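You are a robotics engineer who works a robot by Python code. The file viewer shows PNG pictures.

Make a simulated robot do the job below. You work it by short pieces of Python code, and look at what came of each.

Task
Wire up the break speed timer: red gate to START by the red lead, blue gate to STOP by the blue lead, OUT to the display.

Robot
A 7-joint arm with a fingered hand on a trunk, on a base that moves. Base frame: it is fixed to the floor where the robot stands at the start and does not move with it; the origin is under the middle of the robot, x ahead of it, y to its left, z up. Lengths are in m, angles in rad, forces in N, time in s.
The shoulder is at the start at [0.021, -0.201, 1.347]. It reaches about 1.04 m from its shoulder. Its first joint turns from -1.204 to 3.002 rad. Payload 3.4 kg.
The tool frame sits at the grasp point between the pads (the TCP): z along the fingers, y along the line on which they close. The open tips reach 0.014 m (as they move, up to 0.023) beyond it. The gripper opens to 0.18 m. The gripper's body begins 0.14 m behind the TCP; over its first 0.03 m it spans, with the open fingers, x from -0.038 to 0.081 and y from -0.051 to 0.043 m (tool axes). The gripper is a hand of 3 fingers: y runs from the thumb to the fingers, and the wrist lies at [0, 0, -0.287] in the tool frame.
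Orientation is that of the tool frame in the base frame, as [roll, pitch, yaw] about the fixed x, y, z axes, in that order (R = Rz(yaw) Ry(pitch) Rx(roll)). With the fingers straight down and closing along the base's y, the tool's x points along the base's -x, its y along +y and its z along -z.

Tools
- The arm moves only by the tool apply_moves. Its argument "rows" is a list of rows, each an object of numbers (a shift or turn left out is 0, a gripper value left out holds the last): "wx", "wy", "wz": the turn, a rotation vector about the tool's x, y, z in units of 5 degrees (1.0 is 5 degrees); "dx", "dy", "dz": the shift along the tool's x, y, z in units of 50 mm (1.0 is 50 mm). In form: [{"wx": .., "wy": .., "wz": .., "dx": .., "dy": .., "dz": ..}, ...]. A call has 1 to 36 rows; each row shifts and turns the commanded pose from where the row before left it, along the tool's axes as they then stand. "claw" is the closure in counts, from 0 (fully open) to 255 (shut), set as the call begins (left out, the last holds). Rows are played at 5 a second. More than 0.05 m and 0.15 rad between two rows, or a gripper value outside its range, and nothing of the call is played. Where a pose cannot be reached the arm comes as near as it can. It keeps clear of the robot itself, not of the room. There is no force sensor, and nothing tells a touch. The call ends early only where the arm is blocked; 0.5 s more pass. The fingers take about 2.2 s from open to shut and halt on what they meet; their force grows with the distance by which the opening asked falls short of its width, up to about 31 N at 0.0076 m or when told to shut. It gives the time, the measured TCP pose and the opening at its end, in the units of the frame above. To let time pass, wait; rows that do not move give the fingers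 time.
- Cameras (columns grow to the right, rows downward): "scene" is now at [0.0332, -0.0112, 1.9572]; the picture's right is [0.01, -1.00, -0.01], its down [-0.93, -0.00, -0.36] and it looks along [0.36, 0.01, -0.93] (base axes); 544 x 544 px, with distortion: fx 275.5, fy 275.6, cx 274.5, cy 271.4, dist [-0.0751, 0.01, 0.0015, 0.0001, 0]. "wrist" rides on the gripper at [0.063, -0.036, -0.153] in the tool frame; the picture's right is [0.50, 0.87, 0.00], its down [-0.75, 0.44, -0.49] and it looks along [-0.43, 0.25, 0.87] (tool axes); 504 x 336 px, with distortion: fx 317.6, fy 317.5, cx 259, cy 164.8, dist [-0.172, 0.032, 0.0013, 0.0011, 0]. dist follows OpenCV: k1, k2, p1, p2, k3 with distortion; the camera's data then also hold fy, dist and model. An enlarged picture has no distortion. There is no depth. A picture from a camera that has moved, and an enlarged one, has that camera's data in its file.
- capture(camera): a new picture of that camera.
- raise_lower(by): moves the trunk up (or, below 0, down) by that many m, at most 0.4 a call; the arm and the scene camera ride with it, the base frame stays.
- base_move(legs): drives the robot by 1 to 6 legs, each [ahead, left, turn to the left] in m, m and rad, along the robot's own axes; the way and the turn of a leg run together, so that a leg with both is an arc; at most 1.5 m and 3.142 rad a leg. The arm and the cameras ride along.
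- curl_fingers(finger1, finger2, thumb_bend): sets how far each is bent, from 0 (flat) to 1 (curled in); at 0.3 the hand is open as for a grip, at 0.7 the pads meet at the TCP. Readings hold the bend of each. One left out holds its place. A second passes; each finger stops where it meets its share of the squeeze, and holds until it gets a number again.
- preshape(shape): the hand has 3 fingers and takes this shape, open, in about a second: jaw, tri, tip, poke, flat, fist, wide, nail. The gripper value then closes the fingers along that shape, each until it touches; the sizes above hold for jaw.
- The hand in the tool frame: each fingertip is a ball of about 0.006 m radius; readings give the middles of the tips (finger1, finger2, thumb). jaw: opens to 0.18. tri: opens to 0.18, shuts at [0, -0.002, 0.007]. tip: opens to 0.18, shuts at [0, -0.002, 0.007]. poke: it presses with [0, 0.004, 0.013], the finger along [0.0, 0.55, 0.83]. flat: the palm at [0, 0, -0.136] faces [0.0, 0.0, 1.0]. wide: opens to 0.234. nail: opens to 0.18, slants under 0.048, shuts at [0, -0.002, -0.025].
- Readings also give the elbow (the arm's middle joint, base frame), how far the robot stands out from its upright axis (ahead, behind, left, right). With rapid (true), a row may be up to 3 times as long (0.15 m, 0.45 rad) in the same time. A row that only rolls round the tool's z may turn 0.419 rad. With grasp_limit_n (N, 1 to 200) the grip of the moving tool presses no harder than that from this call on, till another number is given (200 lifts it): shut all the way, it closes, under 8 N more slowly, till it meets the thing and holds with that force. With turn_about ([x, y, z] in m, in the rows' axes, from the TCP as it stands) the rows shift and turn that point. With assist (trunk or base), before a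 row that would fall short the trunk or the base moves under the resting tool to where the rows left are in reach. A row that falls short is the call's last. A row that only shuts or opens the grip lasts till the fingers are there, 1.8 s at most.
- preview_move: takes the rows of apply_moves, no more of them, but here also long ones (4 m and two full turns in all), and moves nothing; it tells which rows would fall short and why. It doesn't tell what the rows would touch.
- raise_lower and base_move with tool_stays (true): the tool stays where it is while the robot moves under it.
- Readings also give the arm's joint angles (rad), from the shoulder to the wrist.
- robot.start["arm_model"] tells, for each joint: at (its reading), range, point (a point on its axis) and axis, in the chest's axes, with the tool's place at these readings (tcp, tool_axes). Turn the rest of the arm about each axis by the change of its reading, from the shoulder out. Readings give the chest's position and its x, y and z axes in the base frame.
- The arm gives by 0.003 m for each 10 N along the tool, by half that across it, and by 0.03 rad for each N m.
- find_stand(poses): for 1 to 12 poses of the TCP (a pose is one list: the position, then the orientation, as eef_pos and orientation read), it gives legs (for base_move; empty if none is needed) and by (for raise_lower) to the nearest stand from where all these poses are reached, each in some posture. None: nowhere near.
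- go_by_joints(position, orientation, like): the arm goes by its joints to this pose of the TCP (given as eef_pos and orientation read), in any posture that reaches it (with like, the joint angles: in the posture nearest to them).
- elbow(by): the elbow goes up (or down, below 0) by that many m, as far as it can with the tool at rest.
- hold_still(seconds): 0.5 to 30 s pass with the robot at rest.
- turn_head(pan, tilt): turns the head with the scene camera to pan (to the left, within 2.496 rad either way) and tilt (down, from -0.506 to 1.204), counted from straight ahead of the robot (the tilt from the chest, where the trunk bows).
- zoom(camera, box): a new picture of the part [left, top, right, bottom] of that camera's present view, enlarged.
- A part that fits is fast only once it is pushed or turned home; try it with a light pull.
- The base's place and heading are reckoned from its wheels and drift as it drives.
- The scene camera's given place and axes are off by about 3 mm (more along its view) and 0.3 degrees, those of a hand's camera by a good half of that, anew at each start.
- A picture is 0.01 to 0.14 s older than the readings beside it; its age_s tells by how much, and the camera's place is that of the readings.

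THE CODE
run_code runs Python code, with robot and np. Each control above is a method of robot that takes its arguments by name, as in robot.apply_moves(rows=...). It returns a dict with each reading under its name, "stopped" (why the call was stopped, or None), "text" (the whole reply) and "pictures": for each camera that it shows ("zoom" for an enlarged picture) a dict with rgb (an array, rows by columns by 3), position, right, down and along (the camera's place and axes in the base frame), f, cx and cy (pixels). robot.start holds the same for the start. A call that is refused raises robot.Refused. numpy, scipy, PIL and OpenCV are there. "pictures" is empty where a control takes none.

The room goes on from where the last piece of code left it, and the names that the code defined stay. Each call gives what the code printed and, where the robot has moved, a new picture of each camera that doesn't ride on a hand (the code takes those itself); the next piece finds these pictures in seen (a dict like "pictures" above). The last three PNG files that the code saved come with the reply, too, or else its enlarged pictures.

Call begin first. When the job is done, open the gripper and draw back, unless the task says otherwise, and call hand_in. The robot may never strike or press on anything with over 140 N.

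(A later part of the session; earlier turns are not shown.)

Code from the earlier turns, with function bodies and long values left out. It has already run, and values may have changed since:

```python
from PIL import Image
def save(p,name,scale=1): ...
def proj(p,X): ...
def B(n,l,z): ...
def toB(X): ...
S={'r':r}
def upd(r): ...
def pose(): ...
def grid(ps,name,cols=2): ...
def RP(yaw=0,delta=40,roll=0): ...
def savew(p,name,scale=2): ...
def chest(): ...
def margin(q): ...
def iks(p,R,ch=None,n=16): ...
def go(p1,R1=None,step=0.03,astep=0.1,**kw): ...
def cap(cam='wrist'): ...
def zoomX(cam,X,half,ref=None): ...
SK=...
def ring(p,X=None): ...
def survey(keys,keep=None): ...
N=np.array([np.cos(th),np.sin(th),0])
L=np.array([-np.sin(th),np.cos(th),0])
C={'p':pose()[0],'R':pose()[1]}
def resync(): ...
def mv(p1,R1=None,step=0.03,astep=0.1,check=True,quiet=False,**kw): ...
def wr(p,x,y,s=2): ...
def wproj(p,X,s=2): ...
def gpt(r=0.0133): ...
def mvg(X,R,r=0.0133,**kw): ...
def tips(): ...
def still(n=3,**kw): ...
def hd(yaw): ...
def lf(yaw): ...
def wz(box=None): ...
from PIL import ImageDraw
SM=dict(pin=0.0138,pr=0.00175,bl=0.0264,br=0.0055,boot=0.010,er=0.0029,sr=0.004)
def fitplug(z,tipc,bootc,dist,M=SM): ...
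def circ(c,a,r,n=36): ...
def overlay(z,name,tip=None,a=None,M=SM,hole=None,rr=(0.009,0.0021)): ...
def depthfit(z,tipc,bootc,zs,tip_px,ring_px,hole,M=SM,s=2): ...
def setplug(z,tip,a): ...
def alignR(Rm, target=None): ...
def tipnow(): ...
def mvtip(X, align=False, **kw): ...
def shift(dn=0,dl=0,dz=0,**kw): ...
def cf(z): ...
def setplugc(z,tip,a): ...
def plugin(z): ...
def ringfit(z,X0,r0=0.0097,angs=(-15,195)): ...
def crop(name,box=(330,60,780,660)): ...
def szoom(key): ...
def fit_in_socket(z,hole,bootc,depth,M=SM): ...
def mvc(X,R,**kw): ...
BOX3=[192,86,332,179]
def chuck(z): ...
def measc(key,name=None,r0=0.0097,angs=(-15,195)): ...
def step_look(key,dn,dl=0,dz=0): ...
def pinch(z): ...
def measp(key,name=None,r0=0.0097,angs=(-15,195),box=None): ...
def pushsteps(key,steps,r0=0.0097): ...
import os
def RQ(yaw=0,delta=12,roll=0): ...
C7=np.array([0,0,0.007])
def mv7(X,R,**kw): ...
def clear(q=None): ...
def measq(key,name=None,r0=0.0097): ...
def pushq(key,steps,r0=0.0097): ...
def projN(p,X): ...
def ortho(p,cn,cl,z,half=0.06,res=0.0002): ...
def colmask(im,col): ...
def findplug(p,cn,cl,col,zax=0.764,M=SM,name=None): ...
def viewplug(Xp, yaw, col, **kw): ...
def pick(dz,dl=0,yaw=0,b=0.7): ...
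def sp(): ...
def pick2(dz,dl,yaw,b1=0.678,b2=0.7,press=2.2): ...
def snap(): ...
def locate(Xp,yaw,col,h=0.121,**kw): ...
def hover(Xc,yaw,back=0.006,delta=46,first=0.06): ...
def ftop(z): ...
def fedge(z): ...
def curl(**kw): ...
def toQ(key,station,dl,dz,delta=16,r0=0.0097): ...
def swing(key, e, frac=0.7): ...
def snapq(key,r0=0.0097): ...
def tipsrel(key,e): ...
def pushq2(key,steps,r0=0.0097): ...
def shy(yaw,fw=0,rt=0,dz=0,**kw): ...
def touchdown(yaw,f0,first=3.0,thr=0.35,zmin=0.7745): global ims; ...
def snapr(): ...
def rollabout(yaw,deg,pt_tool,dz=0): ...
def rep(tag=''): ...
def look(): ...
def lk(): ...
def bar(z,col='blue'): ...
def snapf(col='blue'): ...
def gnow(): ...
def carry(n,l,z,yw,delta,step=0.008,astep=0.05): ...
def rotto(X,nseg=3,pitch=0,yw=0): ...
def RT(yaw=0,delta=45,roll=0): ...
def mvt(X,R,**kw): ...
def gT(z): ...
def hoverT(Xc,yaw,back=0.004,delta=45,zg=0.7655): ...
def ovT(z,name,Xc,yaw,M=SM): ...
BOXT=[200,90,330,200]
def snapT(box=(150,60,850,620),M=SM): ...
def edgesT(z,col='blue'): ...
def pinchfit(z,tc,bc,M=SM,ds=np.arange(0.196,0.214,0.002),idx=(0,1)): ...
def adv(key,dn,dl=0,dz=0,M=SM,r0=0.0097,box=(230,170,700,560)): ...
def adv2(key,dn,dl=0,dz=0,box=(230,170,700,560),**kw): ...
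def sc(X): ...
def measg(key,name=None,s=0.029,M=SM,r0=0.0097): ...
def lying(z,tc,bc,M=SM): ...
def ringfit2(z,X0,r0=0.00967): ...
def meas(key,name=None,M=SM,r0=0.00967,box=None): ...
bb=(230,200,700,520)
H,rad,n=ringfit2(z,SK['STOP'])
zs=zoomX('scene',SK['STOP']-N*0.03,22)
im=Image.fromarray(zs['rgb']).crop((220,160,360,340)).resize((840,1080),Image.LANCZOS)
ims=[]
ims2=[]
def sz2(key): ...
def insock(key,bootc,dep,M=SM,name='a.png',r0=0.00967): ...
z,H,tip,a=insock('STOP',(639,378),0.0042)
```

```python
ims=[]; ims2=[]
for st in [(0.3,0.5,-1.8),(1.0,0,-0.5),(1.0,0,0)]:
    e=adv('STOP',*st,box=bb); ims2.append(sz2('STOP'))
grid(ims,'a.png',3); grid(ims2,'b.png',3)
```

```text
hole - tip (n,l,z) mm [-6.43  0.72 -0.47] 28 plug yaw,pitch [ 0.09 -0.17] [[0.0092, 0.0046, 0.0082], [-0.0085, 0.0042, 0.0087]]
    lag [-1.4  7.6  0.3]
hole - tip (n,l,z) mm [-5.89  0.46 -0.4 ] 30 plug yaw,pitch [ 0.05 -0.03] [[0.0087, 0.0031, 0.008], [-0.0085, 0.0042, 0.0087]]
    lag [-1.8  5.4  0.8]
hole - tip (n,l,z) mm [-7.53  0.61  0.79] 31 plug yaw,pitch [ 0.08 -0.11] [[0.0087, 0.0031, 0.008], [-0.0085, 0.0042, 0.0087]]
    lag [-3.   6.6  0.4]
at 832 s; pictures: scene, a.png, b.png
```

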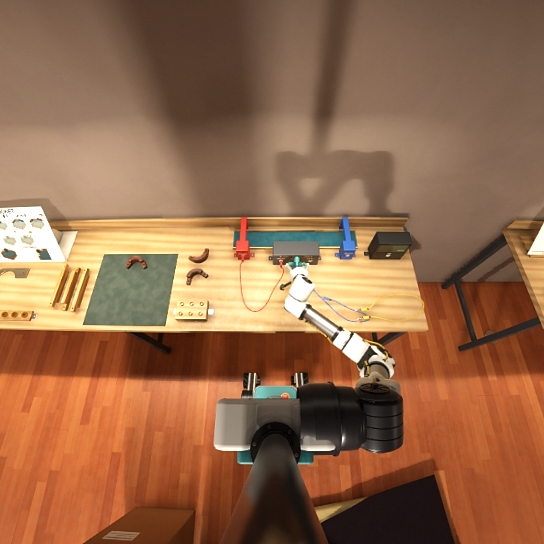

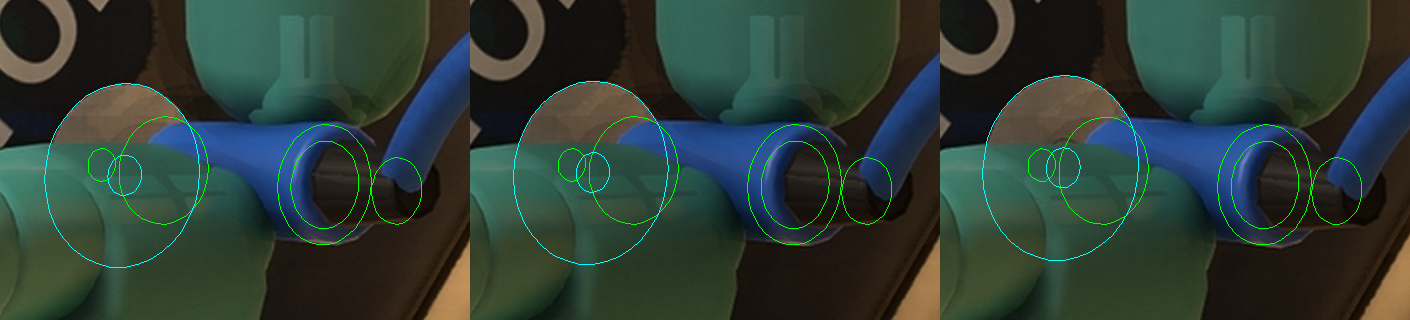

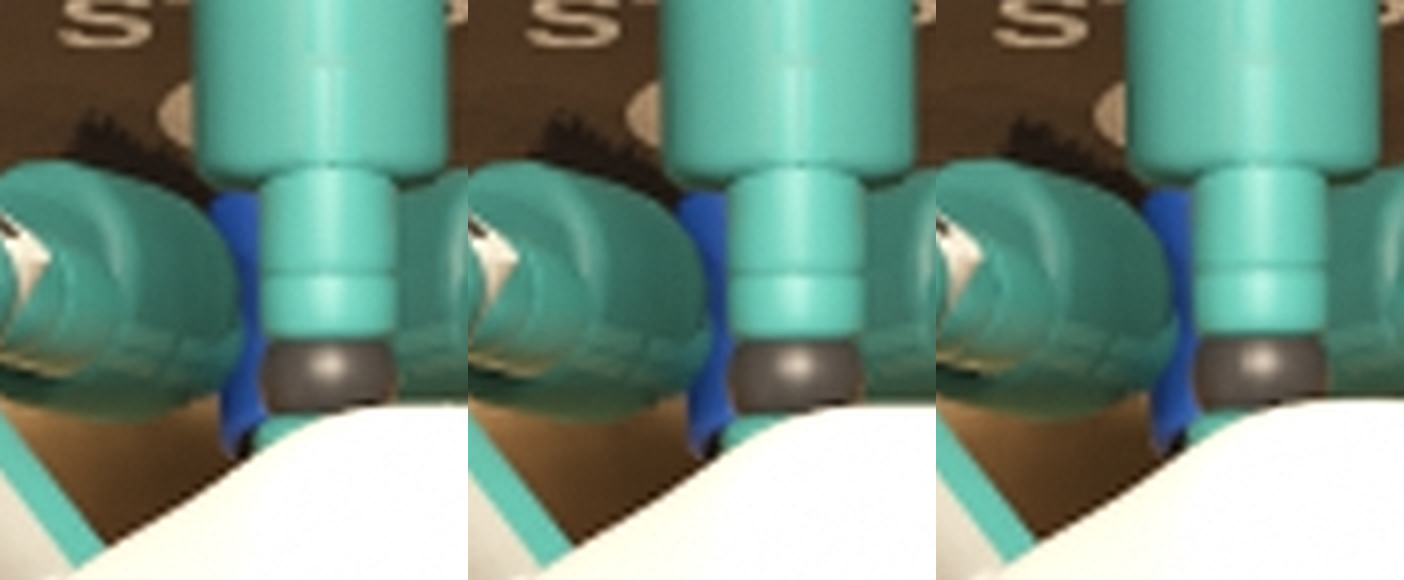

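```python
ims=[]; ims2=[]
curl(finger1=0.642,finger2=0.642); z=snapT((230,170,830,620)); ims2.append(sz2('STOP'))
shift(-3,0,12,quiet=True); z=snapT((230,170,830,620)); ims2.append(sz2('STOP'))
shift(-15,0,25,quiet=True,step=0.008); z=wz([160,50,340,200]); savew(z,'c.png'); ims2.append(sz2('STOP'))
grid(ims,'a.png',2); grid(ims2,'b.png',3)
```

```text
cmd z 0.8101 g [ 0.6577 -0.1002  0.8121] [0.0175, 0.0092, 0.008] [-0.0164, 0.01, 0.0081] sp 33.9 [0.64, 0.64, 1.0]
  cmd z 0.8221 g [ 0.6543 -0.102   0.8224] [0.0175, 0.0092, 0.008] [-0.0169, 0.01, 0.0059] sp 34.5 [0.64, 0.64, 1.0]
at 835 s; pictures: scene, c.png, a.png, b.png
```

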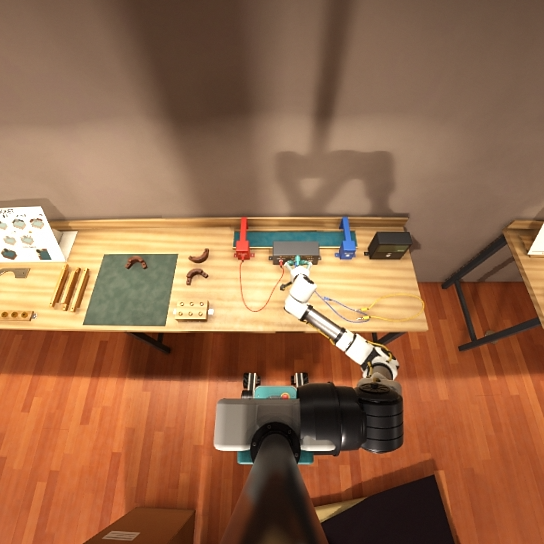

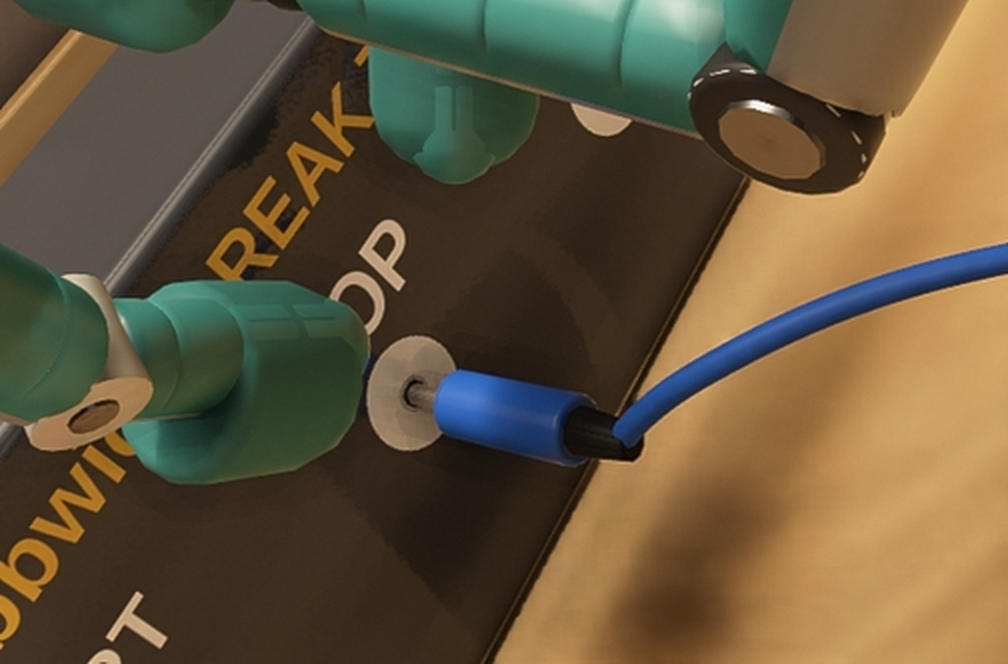

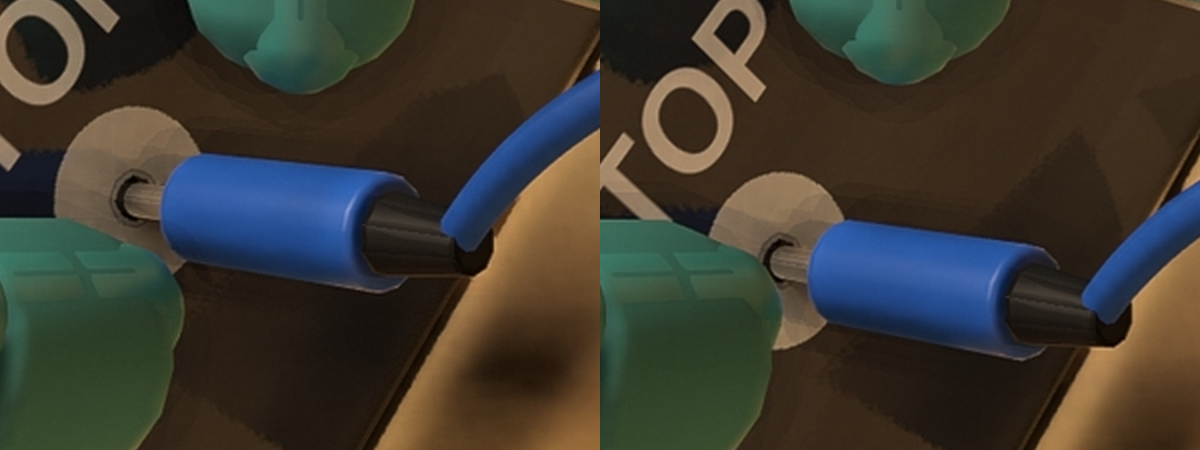

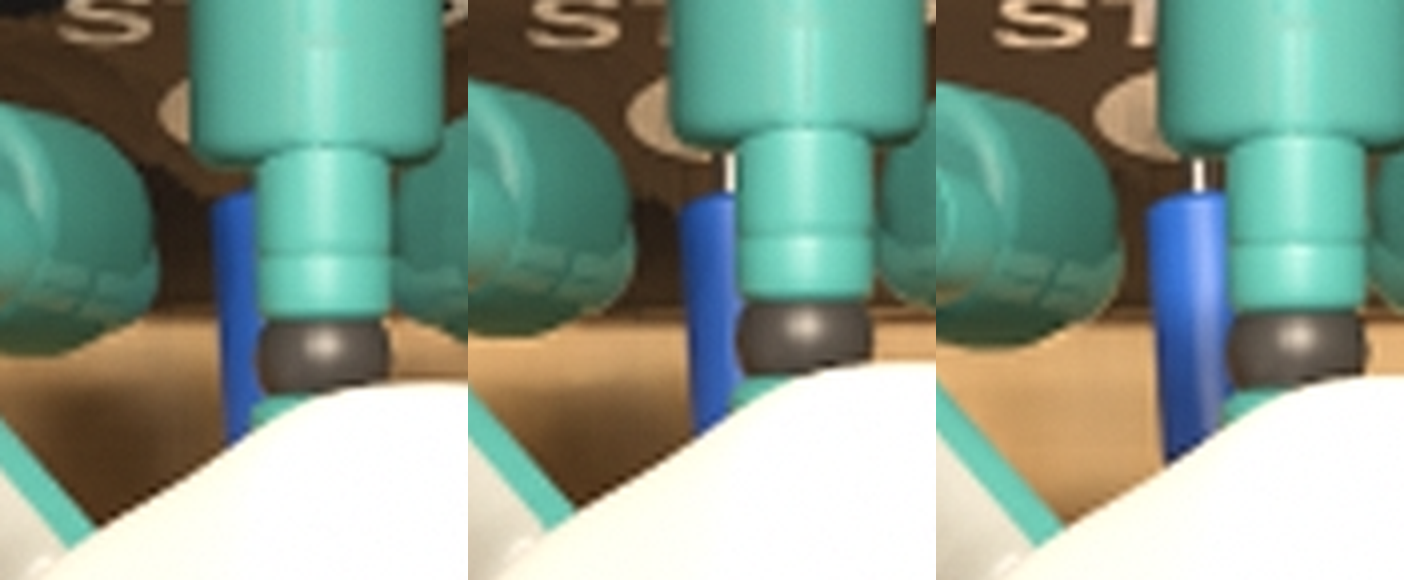

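```python
H,rad,n=ringfit2(z,SK['STOP']); tip,a=fit_in_socket(z,H,(631,443),0.003,SM); overlay(z,'a.png',tip,a,hole=H,rr=(rad,)); print('boot end rel',toB(tip-a*0.0502-H)*1000)
shift(-30,0,50,step=0.015); still(1,grasp_limit_n=200)
curl(finger1=0.52,finger2=0.52); curl(thumb_bend=0.6); upd(robot.hold_still(seconds=1)); rep()
def pusher():
    curl(finger1=0.702,finger2=0.702,thumb_bend=0.702); rep('.70')
    curl(finger1=0.742,finger2=0.742,thumb_bend=0.742); rep('.74')
    curl(thumb_bend=0.80); rep('.80'); upd(robot.hold_still(seconds=1)); rep()
pusher(); print(clear())
```

```text
yaw,pitch [1.63 5.59]
boot end rel [-46.9569  -1.336   -4.5941]
at [ 0.5993 -0.0998  0.8971] err mm [-1.6  6.1 -0. ] ang [0.38 0.06 0.13] q [ 0.35  0.49 -0.94  1.98 -0.06 -1.34  1.03] w 0.0506
 fingers [0.52, 0.52, 0.6] [[0.0396, 0.0227, 0.0074], [-0.0409, 0.0245, 0.0072], [0.0002, -0.0285, 0.0075]] sp 64.6 w 0.0507
.70 fingers [0.7, 0.7, 0.7] [[0.0062, 0.0044, 0.007], [-0.0063, 0.0035, 0.0074], [-0.0001, -0.0076, 0.0066]] sp 13.6 w 0.0
.74 fingers [0.71, 0.71, 0.72] [[0.0057, 0.003, 0.005], [-0.0046, 0.0032, 0.0036], [0.0008, -0.0041, 0.0066]] sp 8.8 w 0.0
.80 fingers [0.7, 0.7, 0.74] [[0.0048, 0.0064, 0.0048], [-0.0054, 0.0071, 0.0055], [0.0001, 0.0, 0.0043]] sp 8.0 w 0.0
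 fingers [0.7, 0.7, 0.74] [[0.0048, 0.0064, 0.0048], [-0.0054, 0.0071, 0.0055], [0.0001, 0.0, 0.0043]] sp 8.0 w 0.0
{'block': array([ 0.36 , -0.064,  1.066]), 'ax6': array([ 0.63, -0.51,  0.59]), 'wrist': array([ 0.401, -0.097,  1.105]), 'fore': array([ 0.236, -0.266,  1.022]), 'elbow': array([ 0.161, -0.357,  1.027])}
at 844 s; pictures: scene, a.png
```

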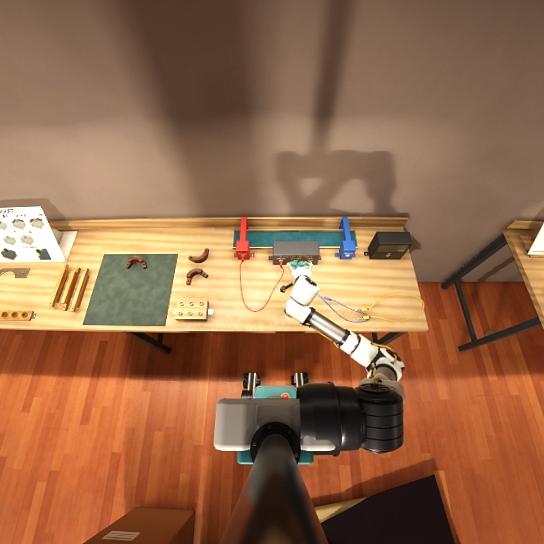

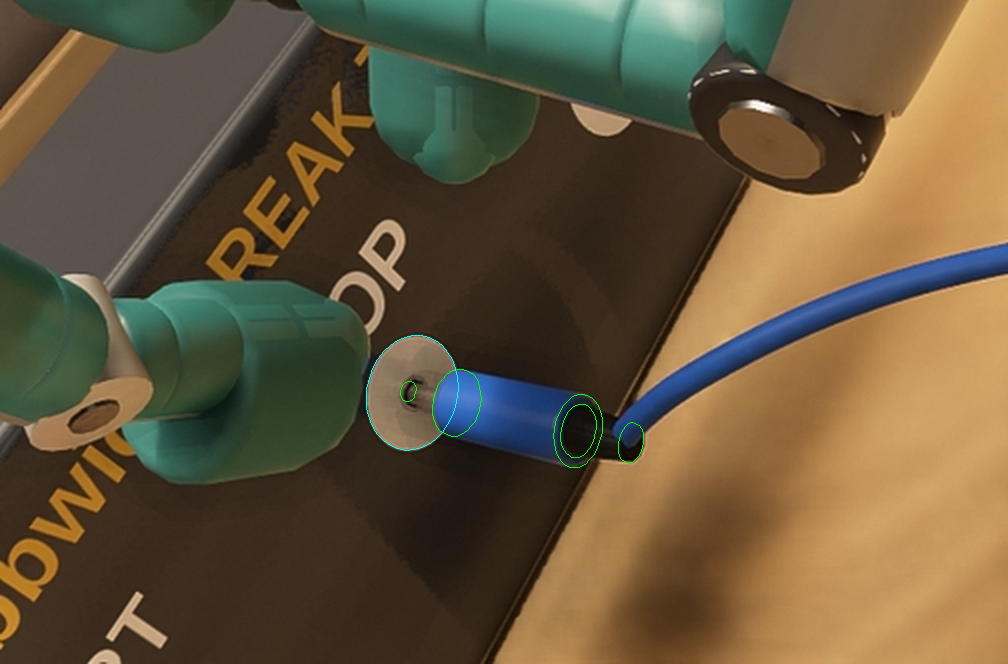

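```python
curl(finger1=0.712,finger2=0.712); rep('f.71'); curl(thumb_bend=0.81); rep('t.81'); upd(robot.hold_still(seconds=1)); rep()
upd(robot.elbow(by=0.12)); resync(); print(clear())
mv7(B(0.58,-0.04,0.92),RP(0,45),step=0.02); mv7(B(0.58,-0.04,0.90),RQ(0,35),step=0.02); print(clear()); rep()
zs=zoomX('scene',B(0.60,-0.14,0.79),35); save(zs,'b.png',2); savew(cap(),'a.png')
```

```text
f.71 fingers [0.68, 0.68, 0.75] [[0.0065, 0.0092, 0.0075], [-0.0079, 0.0077, 0.0076], [-0.0001, 0.0063, 0.0019]] sp 9.1 w 0.0
t.81 fingers [0.7, 0.7, 0.81] [[0.0053, 0.0025, 0.0056], [-0.0051, 0.0021, 0.0054], [0.0005, 0.0184, -0.0057]] sp 20.1 w 0.0062
 fingers [0.7, 0.7, 0.81] [[0.0053, 0.0025, 0.0056], [-0.0051, 0.0021, 0.0054], [0.0005, 0.0184, -0.0057]] sp 20.1 w 0.0062
{'block': array([ 0.352, -0.095,  1.059]), 'ax6': array([ 0.72, -0.03,  0.69]), 'wrist': array([ 0.4  , -0.097,  1.105]), 'fore': array([ 0.301, -0.327,  1.103]), 'elbow': array([ 0.254, -0.427,  1.145])}
at [ 0.5741 -0.0393  0.9252] err mm [-1.   0.7  0.3] ang [-0.25  0.2  -0.21] q [ 1.13  0.59 -1.88  2.09  0.16 -1.44  0.76] w 0.0062
at [ 0.5751 -0.0407  0.9039] err mm [ 0.9 -0.7 -0.1] ang [0.11 0.19 0.02] q [ 1.26  0.51 -2.22  2.02 -0.05 -1.44 -1.01] w 0.0062
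{'block': array([ 0.306, -0.069,  1.025]), 'ax6': array([0.49, 0.53, 0.69]), 'wrist': array([ 0.338, -0.033,  1.071]), 'fore': array([ 0.352, -0.271,  1.148]), 'elbow': array([ 0.348, -0.362,  1.224])}
 fingers [0.7, 0.7, 0.81] [[0.0053, 0.0025, 0.0056], [-0.0051, 0.0021, 0.0054], [0.0005, 0.0184, -0.0057]] sp 20.1 w 0.0062
at 856 s; pictures: scene, b.png, a.png
```

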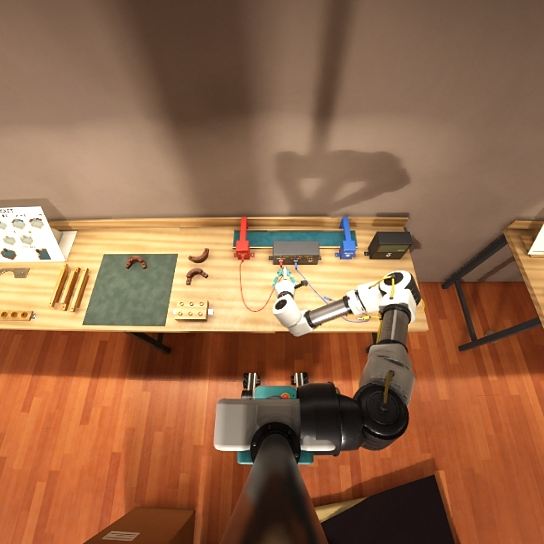

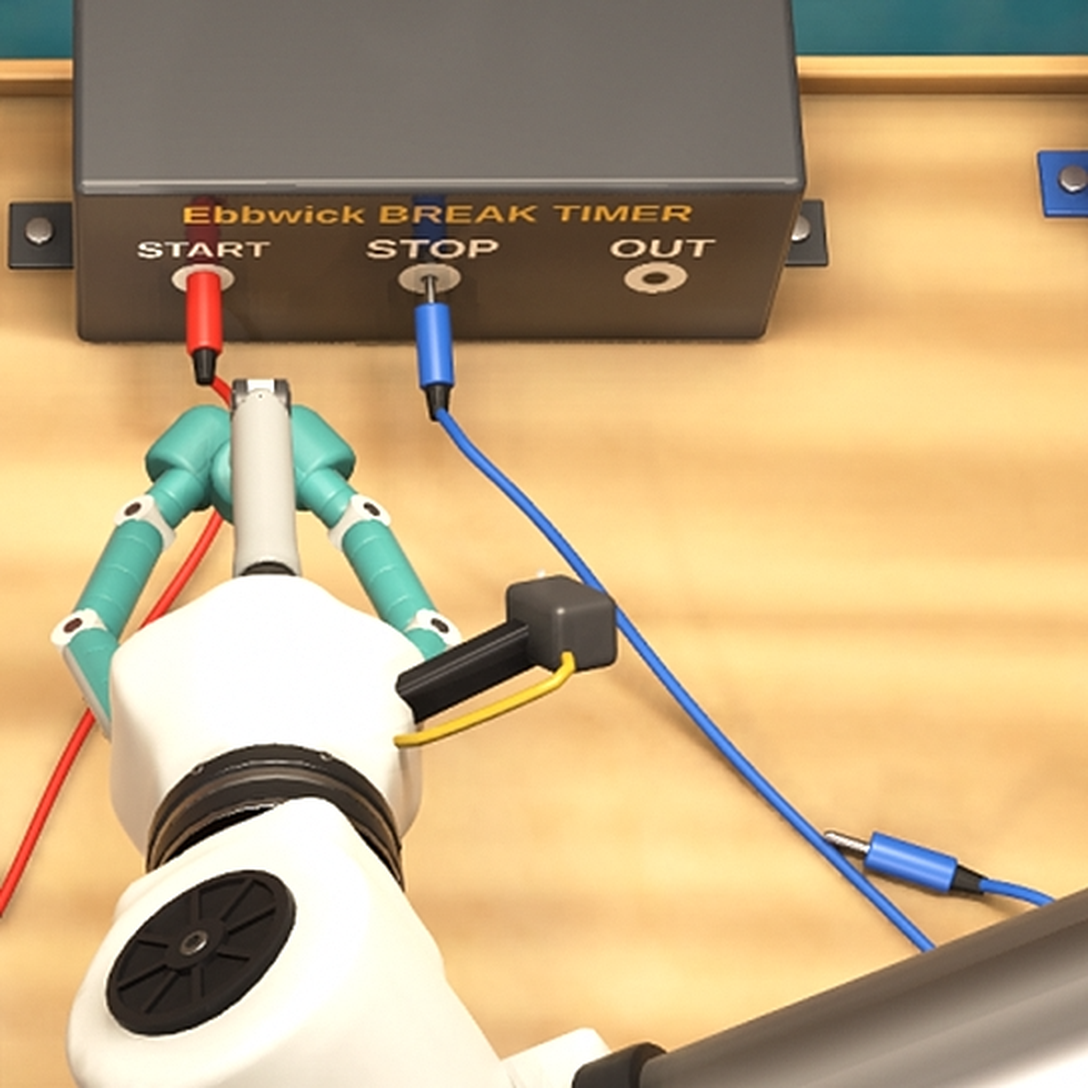

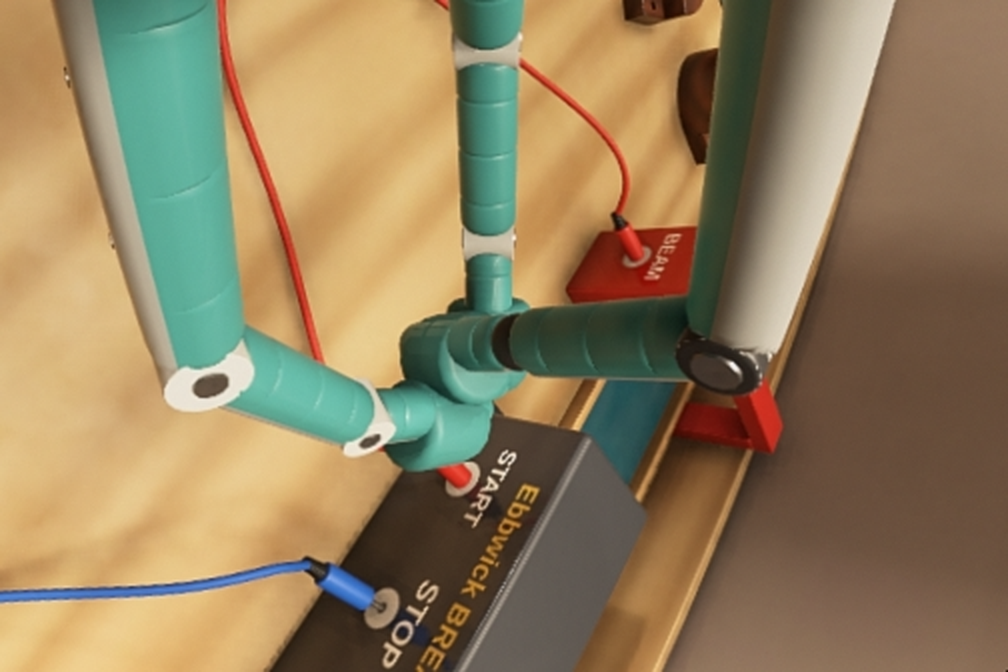

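```python
curl(finger1=0.58,finger2=0.58); curl(thumb_bend=0.6); curl(finger1=0.642,finger2=0.642,thumb_bend=0.642); rep()
def measq(key,name=None,r0=0.00967):
    z=wz(BOX3); X,rad,n=ringfit2(z,SK[key],r0); e=toB(X-chuck(z))*1000
    print('hole - chuck mm',e.round(2),n,'| by reading',(toB(SK[key]-pose()[0]-pose()[1]@C7)*1000).round(1)); z['H']=X
    if name:
        overlay(z,name,hole=X,rr=(rad,))
        im=Image.open(name); d=ImageDraw.Draw(im)
        for s in (0,0.01,0.02,0.03,0.04,0.05):
            u,v=wproj(z,X-N*s); d.line([u-5,v,u+5,v],fill=(255,255,0)); d.line([u,v-5,u,v+5],fill=(255,255,0))
        u,v=wproj(z,chuck(z)); d.ellipse([u-4,v-4,u+4,v+4],outline=(0,255,0))
        im.save(name)
    return e,z
mv7(SK['STOP']+B(-0.085,0,0.07),RQ(0,30),step=0.02)
mv7(SK['STOP']+B(-0.044,0,0.045),RQ(0,17),step=0.012,astep=0.06); print(clear())
er=toB(SK['STOP']-pose()[0]-pose()[1]@C7)*1000
shift(er[0]-44,er[1]-1.2,er[2]+16,step=0.008); e,z=measq('STOP','a.png'); print(clear())
zs=zoomX('scene',SK['STOP']-N*0.05,25); save(zs,'b.png',2)
```

```text
fingers [0.64, 0.64, 0.64] [[0.0163, 0.0104, 0.0072], [-0.0168, 0.0099, 0.0068], [-0.0005, -0.0204, 0.0066]] sp 35.1 w 0.0191
at [ 0.5904 -0.1006  0.8798] err mm [ 0.6 -1.1  0.1] ang [-0.06  0.21 -0.04] q [ 1.12  0.65 -2.16  1.92 -0.29 -1.33 -1.03] w 0.0191
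at [ 0.6316 -0.0994  0.8556] err mm [1.4 0.  2.4] ang [ 0.12  0.2  -0.32] q [ 1.01  0.55 -2.17  1.61 -0.54 -1.33 -0.84] w 0.0191
{'block': array([ 0.339, -0.137,  0.895]), 'ax6': array([0.22, 0.67, 0.71]), 'wrist': array([ 0.354, -0.093,  0.942]), 'fore': array([ 0.329, -0.312,  1.062]), 'elbow': array([ 0.301, -0.378,  1.155])}
at [ 0.6294 -0.0999  0.8242] err mm [0.7 0.8 2.3] ang [ 0.12  0.2  -0.32] q [ 0.96  0.52 -2.17  1.51 -0.57 -1.3  -0.79] w 0.0191
hole - chuck mm [ 44.35   2.01 -16.2 ] 68 | by reading [ 44.7   0.5 -15.9]
{'block': array([ 0.339, -0.142,  0.866]), 'ax6': array([0.21, 0.71, 0.68]), 'wrist': array([ 0.353, -0.096,  0.91 ]), 'fore': array([ 0.325, -0.307,  1.041]), 'elbow': array([ 0.295, -0.367,  1.139])}
at 863 s; pictures: scene, a.png, b.png
```

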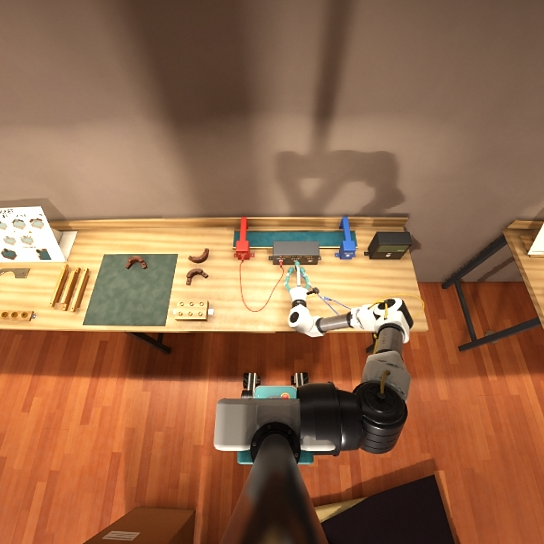

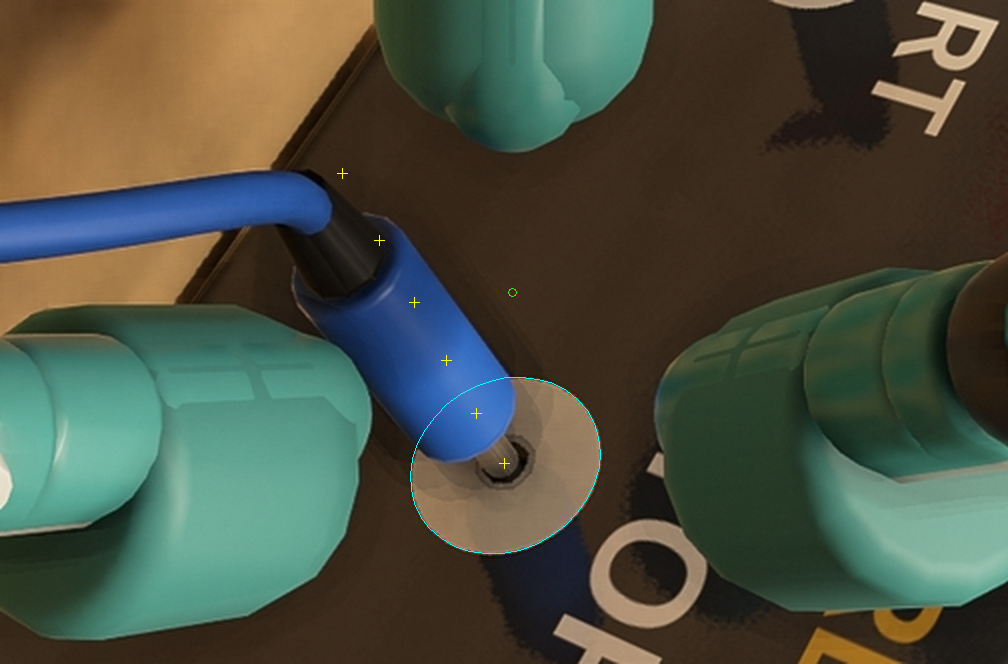

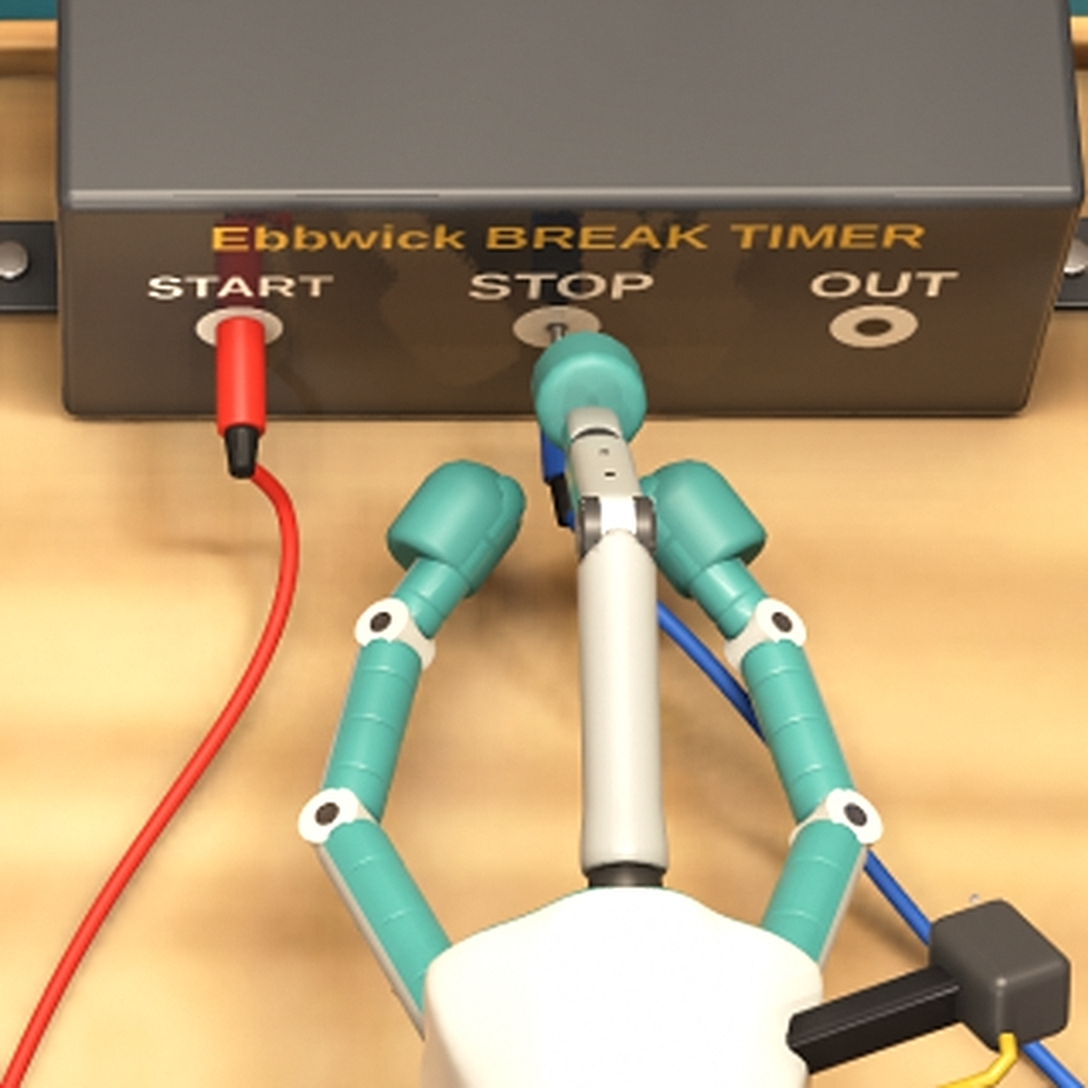

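```python
tip,a=fit_in_socket(z,z['H'],(301,197),0.003,SM); print('boot end rel',toB(tip-a*0.0502-z['H'])*1000)
def qstep(key,dn,dl,dz,box=(280,100,750,620),r0=0.00967,**kw):
    if dn or dl or dz: shift(dn,dl,dz,quiet=True,**kw)
    e,z=measq(key,'t.png',r0); ims.append(crop('t.png',box)); os.remove('t.png'); ims2.append(szoom(key))
    print('   lag',(toB(pose()[0]-C['p'])*1000).round(1),'tips rel',tipsrel(key,e).tolist(),S['r']['bend']); return e,z
ims=[];ims2=[]
e,z=qstep('STOP',0.5,0.6,-9); e,z=qstep('STOP',0,0,-7); e,z=qstep('STOP',0,e[1]-1.3,e[2]-6.5)
grid(ims,'a.png',3); grid(ims2,'b.png',3); print(clear())
```

```text
yaw,pitch [2.29 5.18]
boot end rel [-46.9698  -1.8781  -4.2605]
hole - chuck mm [45.44  1.63 -7.33] 53 | by reading [44.9  0.3 -6.1]
   lag [0.1 0.4 1.5] tips rel [[-48.4, -17.9, -2.7], [-48.5, 15.2, -2.0], [-39.8, -1.2, 26.9]] [0.64, 0.64, 0.64]
hole - chuck mm [45.06  1.56  0.14] 37 | by reading [44.6  0.5  2. ]
   lag [0.3 0.1 0.4] tips rel [[-48.0, -17.8, -10.2], [-48.1, 15.3, -9.5], [-39.4, -1.1, 19.5]] [0.64, 0.64, 0.64]
hole - chuck mm [44.35  1.66  6.07] 39 | by reading [44.7  1.3  7.3]
   lag [ 0.3 -0.9  1.5] tips rel [[-47.3, -17.9, -16.1], [-47.4, 15.2, -15.4], [-38.7, -1.2, 13.5]] [0.64, 0.64, 0.64]
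{'block': array([ 0.34 , -0.143,  0.845]), 'ax6': array([0.2 , 0.73, 0.65]), 'wrist': array([ 0.354, -0.095,  0.888]), 'fore': array([ 0.322, -0.301,  1.027]), 'elbow': array([ 0.292, -0.357,  1.126])}
at 865 s; pictures: scene, a.png, b.png
```

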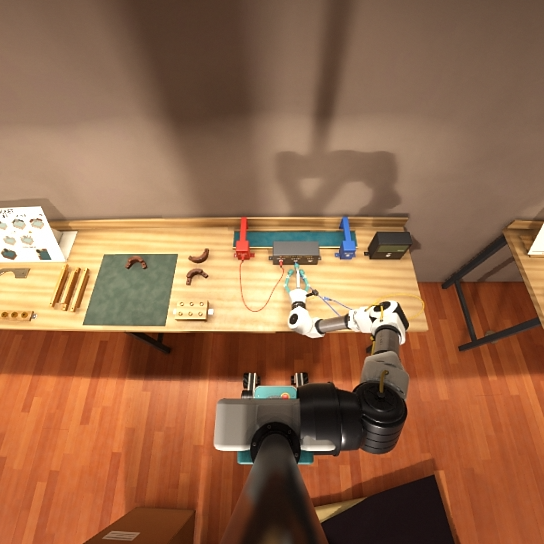

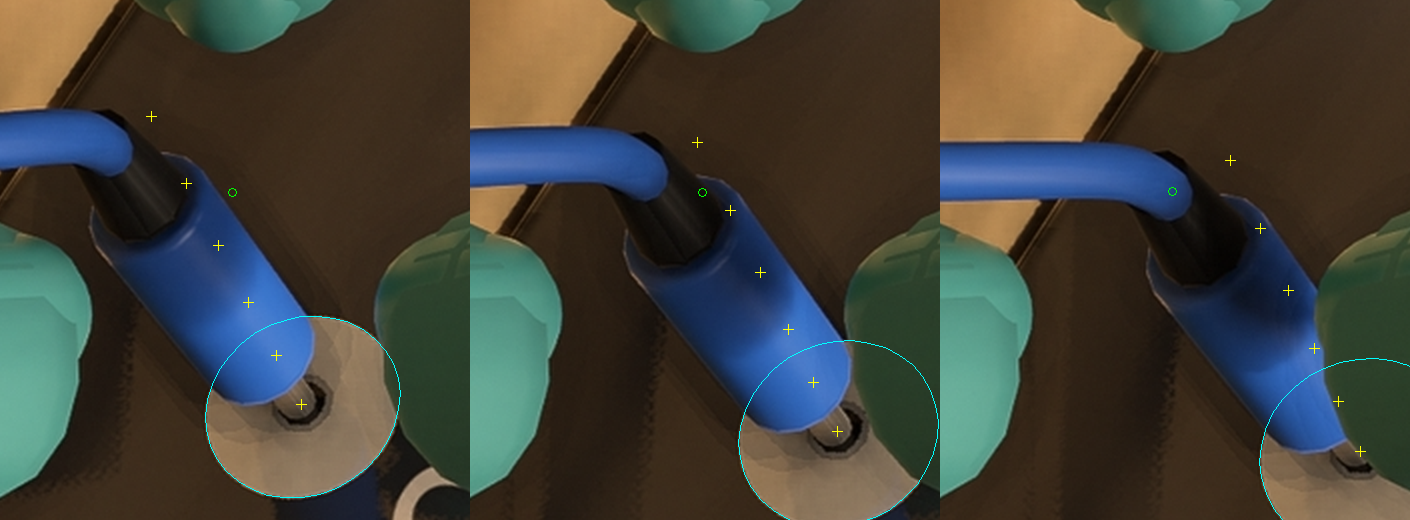

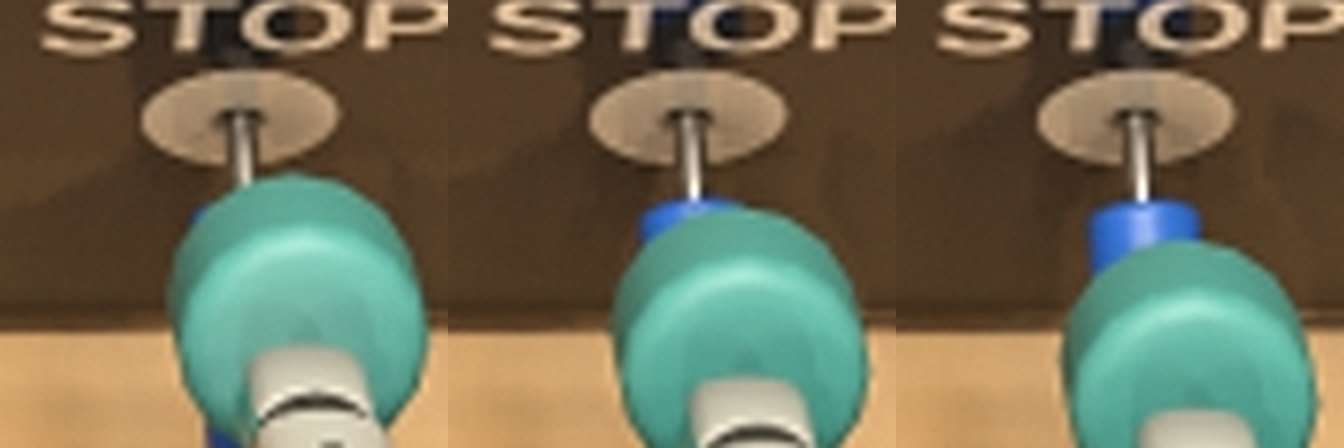

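```python
ims=[];ims2=[]
e,z=qstep('STOP',3.2,0,-3.3,grasp_limit_n=6)
curl(finger1=0.672,finger2=0.672); e,z=qstep('STOP',0,0,0)
curl(finger1=0.692,finger2=0.692); e,z=qstep('STOP',0,0,0)
grid(ims,'a.png',3); grid(ims2,'b.png',3)
```

```text
hole - chuck mm [42.01  1.84  9.4 ] 36 | by reading [42.8  1.6 10.6]
   lag [-1.  -1.2  1.5] tips rel [[-45.0, -18.1, -19.4], [-45.0, 15.0, -18.8], [-36.4, -1.4, 10.2]] [0.64, 0.64, 0.64]
hole - chuck mm [41.92  1.81  9.6 ] 34 | by reading [42.6  1.6 10.8]
   lag [-0.9 -1.2  1.3] tips rel [[-44.2, -13.7, -15.7], [-43.8, 9.6, -15.7], [-36.3, -1.4, 10.0]] [0.67, 0.67, 0.64]
hole - chuck mm [41.96  1.92  9.57] 36 | by reading [42.7  1.7 10.8]
   lag [-1.  -1.3  1.3] tips rel [[-43.2, -9.9, -12.5], [-43.5, 5.5, -13.7], [-36.3, -1.5, 10.0]] [0.69, 0.69, 0.64]
at 868 s; pictures: scene, a.png, b.png
```

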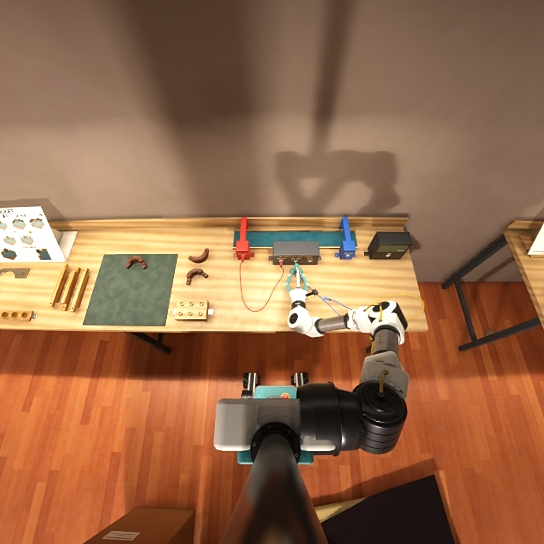

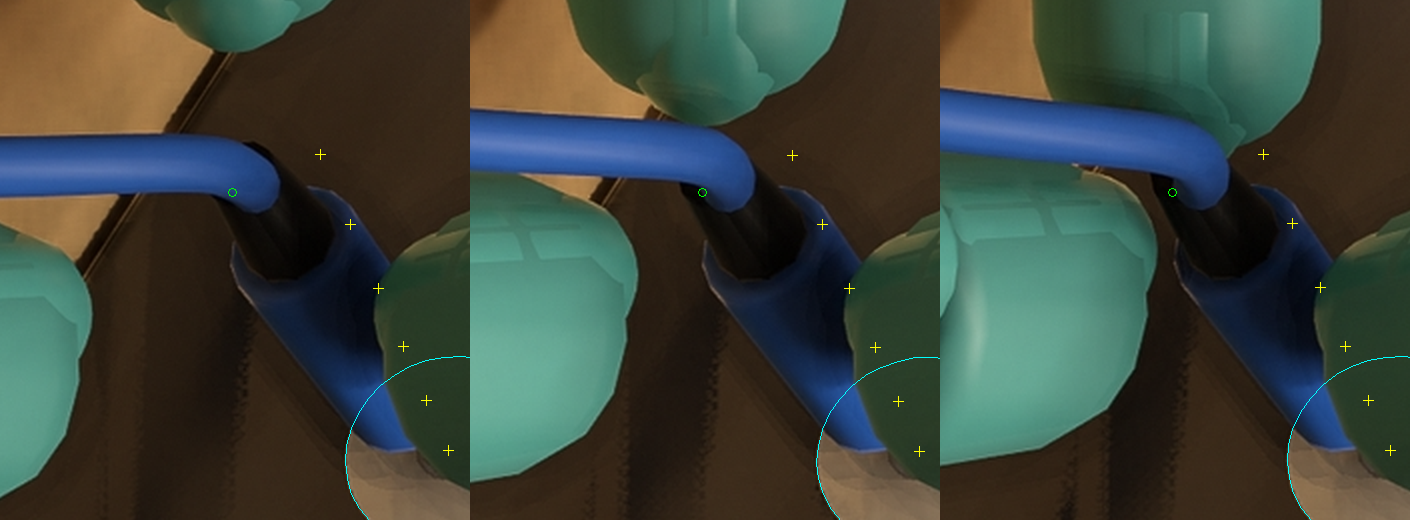

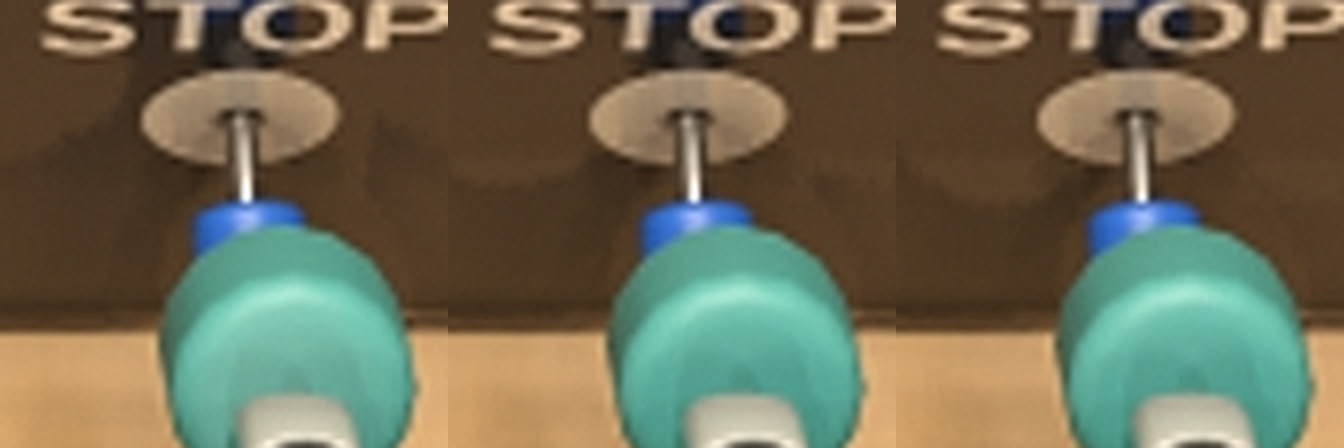

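```python
ims=[];ims2=[]
e,z=qstep('STOP',0.3,0.6,3.5); e,z=qstep('STOP',0.3,0.6,2.8); e,z=qstep('STOP',0.3,0.5,2.3)
grid(ims,'a.png',3); grid(ims2,'b.png',3)
```

```text
hole - chuck mm [41.27  0.61  7.54] 35 | by reading [40.8  0.1  7.6]
   lag [ 0.6 -0.3  1. ] tips rel [[-42.5, -8.6, -10.4], [-42.8, 6.8, -11.6], [-35.6, -0.2, 12.1]] [0.69, 0.69, 0.64]
hole - chuck mm [41.44  0.63  4.65] 41 | by reading [40.4  0.2  5.6]
   lag [ 0.7 -1.1  0.2] tips rel [[-42.7, -8.6, -7.5], [-43.0, 6.8, -8.7], [-35.7, -0.2, 14.9]] [0.69, 0.69, 0.64]
hole - chuck mm [41.53 -0.49  2.12] 44 | by reading [39.8 -1.2  3.1]
   lag [ 1.  -0.2  0.4] tips rel [[-42.8, -7.5, -5.0], [-43.1, 7.9, -6.2], [-35.8, 0.9, 17.5]] [0.69, 0.69, 0.64]
at 870 s; pictures: scene, a.png, b.png
```

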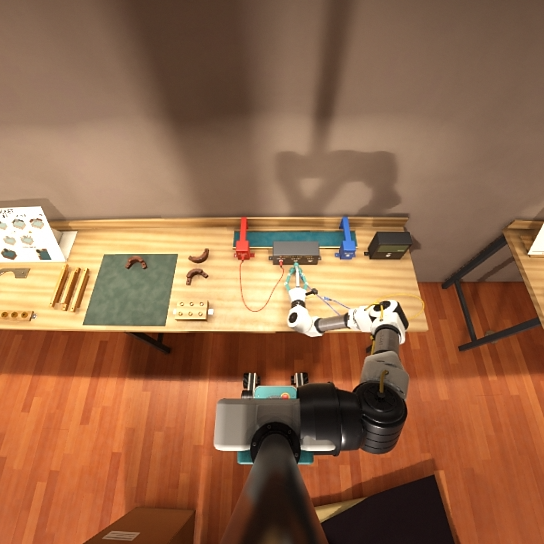

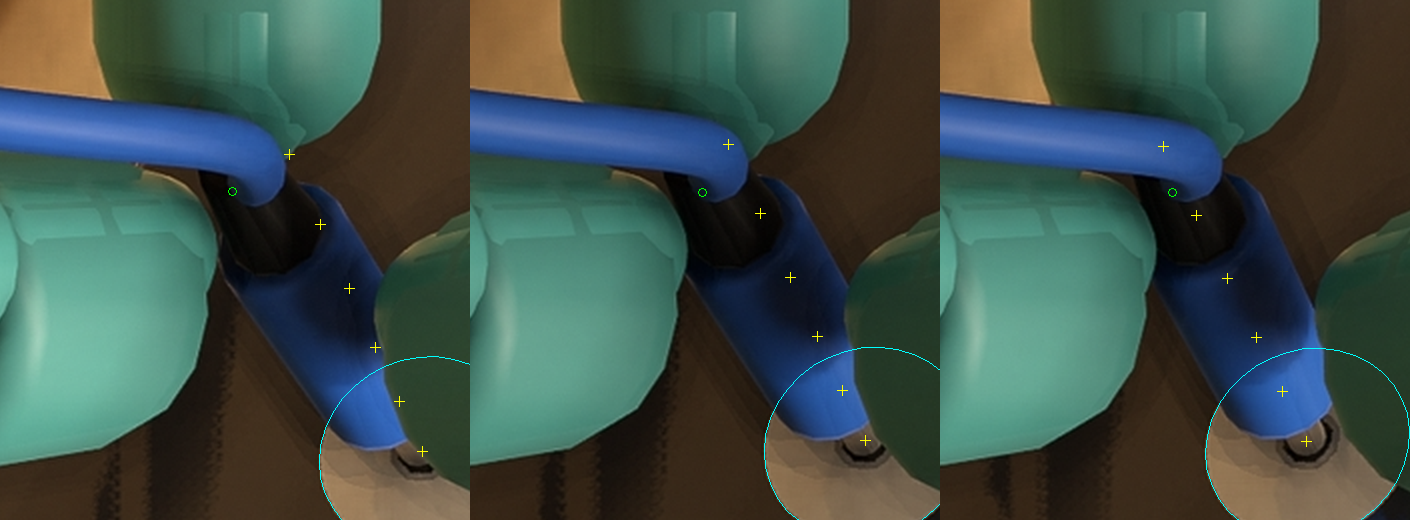

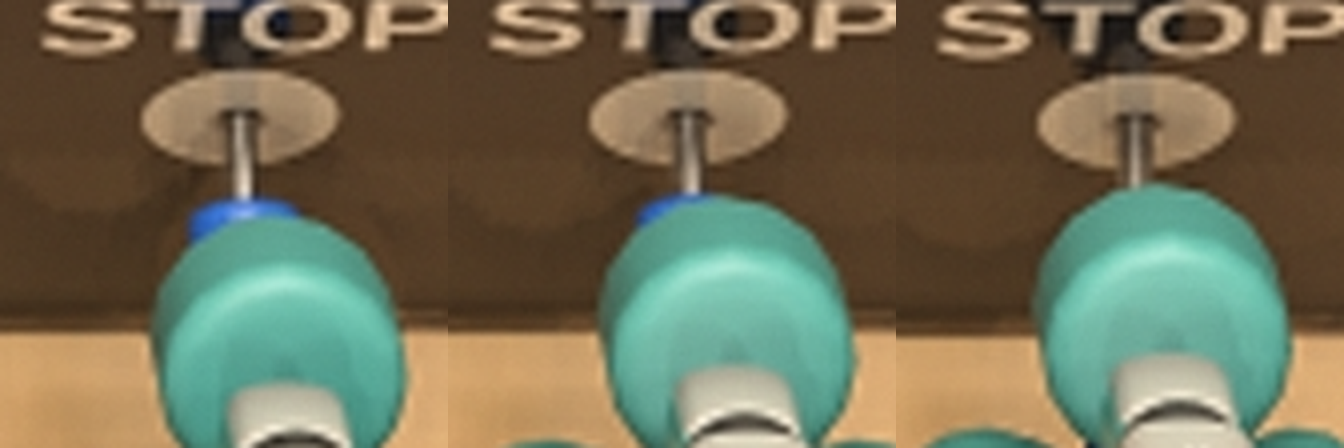

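```python
ims=[];ims2=[]
curl(thumb_bend=0.682); e,z=qstep('STOP',0,0,0)
e,z=qstep('STOP',2,-0.4,0,grasp_limit_n=20); e,z=qstep('STOP',2,-0.3,0); e,z=qstep('STOP',2,-0.3,0)
grid(ims,'a.png',4); grid(ims2,'b.png',4)
```

```text
hole - chuck mm [41.41 -0.34  1.82] 47 | by reading [39.7 -1.2  3.3]
   lag [ 1.1 -0.1  0.2] tips rel [[-42.8, -8.0, -6.6], [-42.9, 8.8, -5.8], [-37.3, 0.3, 7.9]] [0.69, 0.68, 0.69]
hole - chuck mm [40.08  0.11  1.46] 46 | by reading [39.8 -1.   3. ]
   lag [-1.   0.1  0.5] tips rel [[-40.1, -7.5, -6.3], [-42.0, 7.3, -6.5], [-36.0, -0.1, 8.3]] [0.69, 0.69, 0.69]
hole - chuck mm [39.28  0.19  1.49] 45 | by reading [38.7  0.2  3.4]
   lag [-1.8 -0.9  0.1] tips rel [[-39.3, -7.6, -6.3], [-39.9, 6.9, -7.8], [-35.2, -0.2, 8.2]] [0.69, 0.69, 0.69]
hole - chuck mm [38.71  0.88  1.35] 43 | by reading [37.9 -0.1  3.7]
   lag [-3.1 -0.2 -0.2] tips rel [[-39.3, -9.0, -7.6], [-40.6, 6.1, -6.9], [-34.6, -0.9, 8.4]] [0.69, 0.69, 0.69]
at 873 s; pictures: scene, a.png, b.png
```

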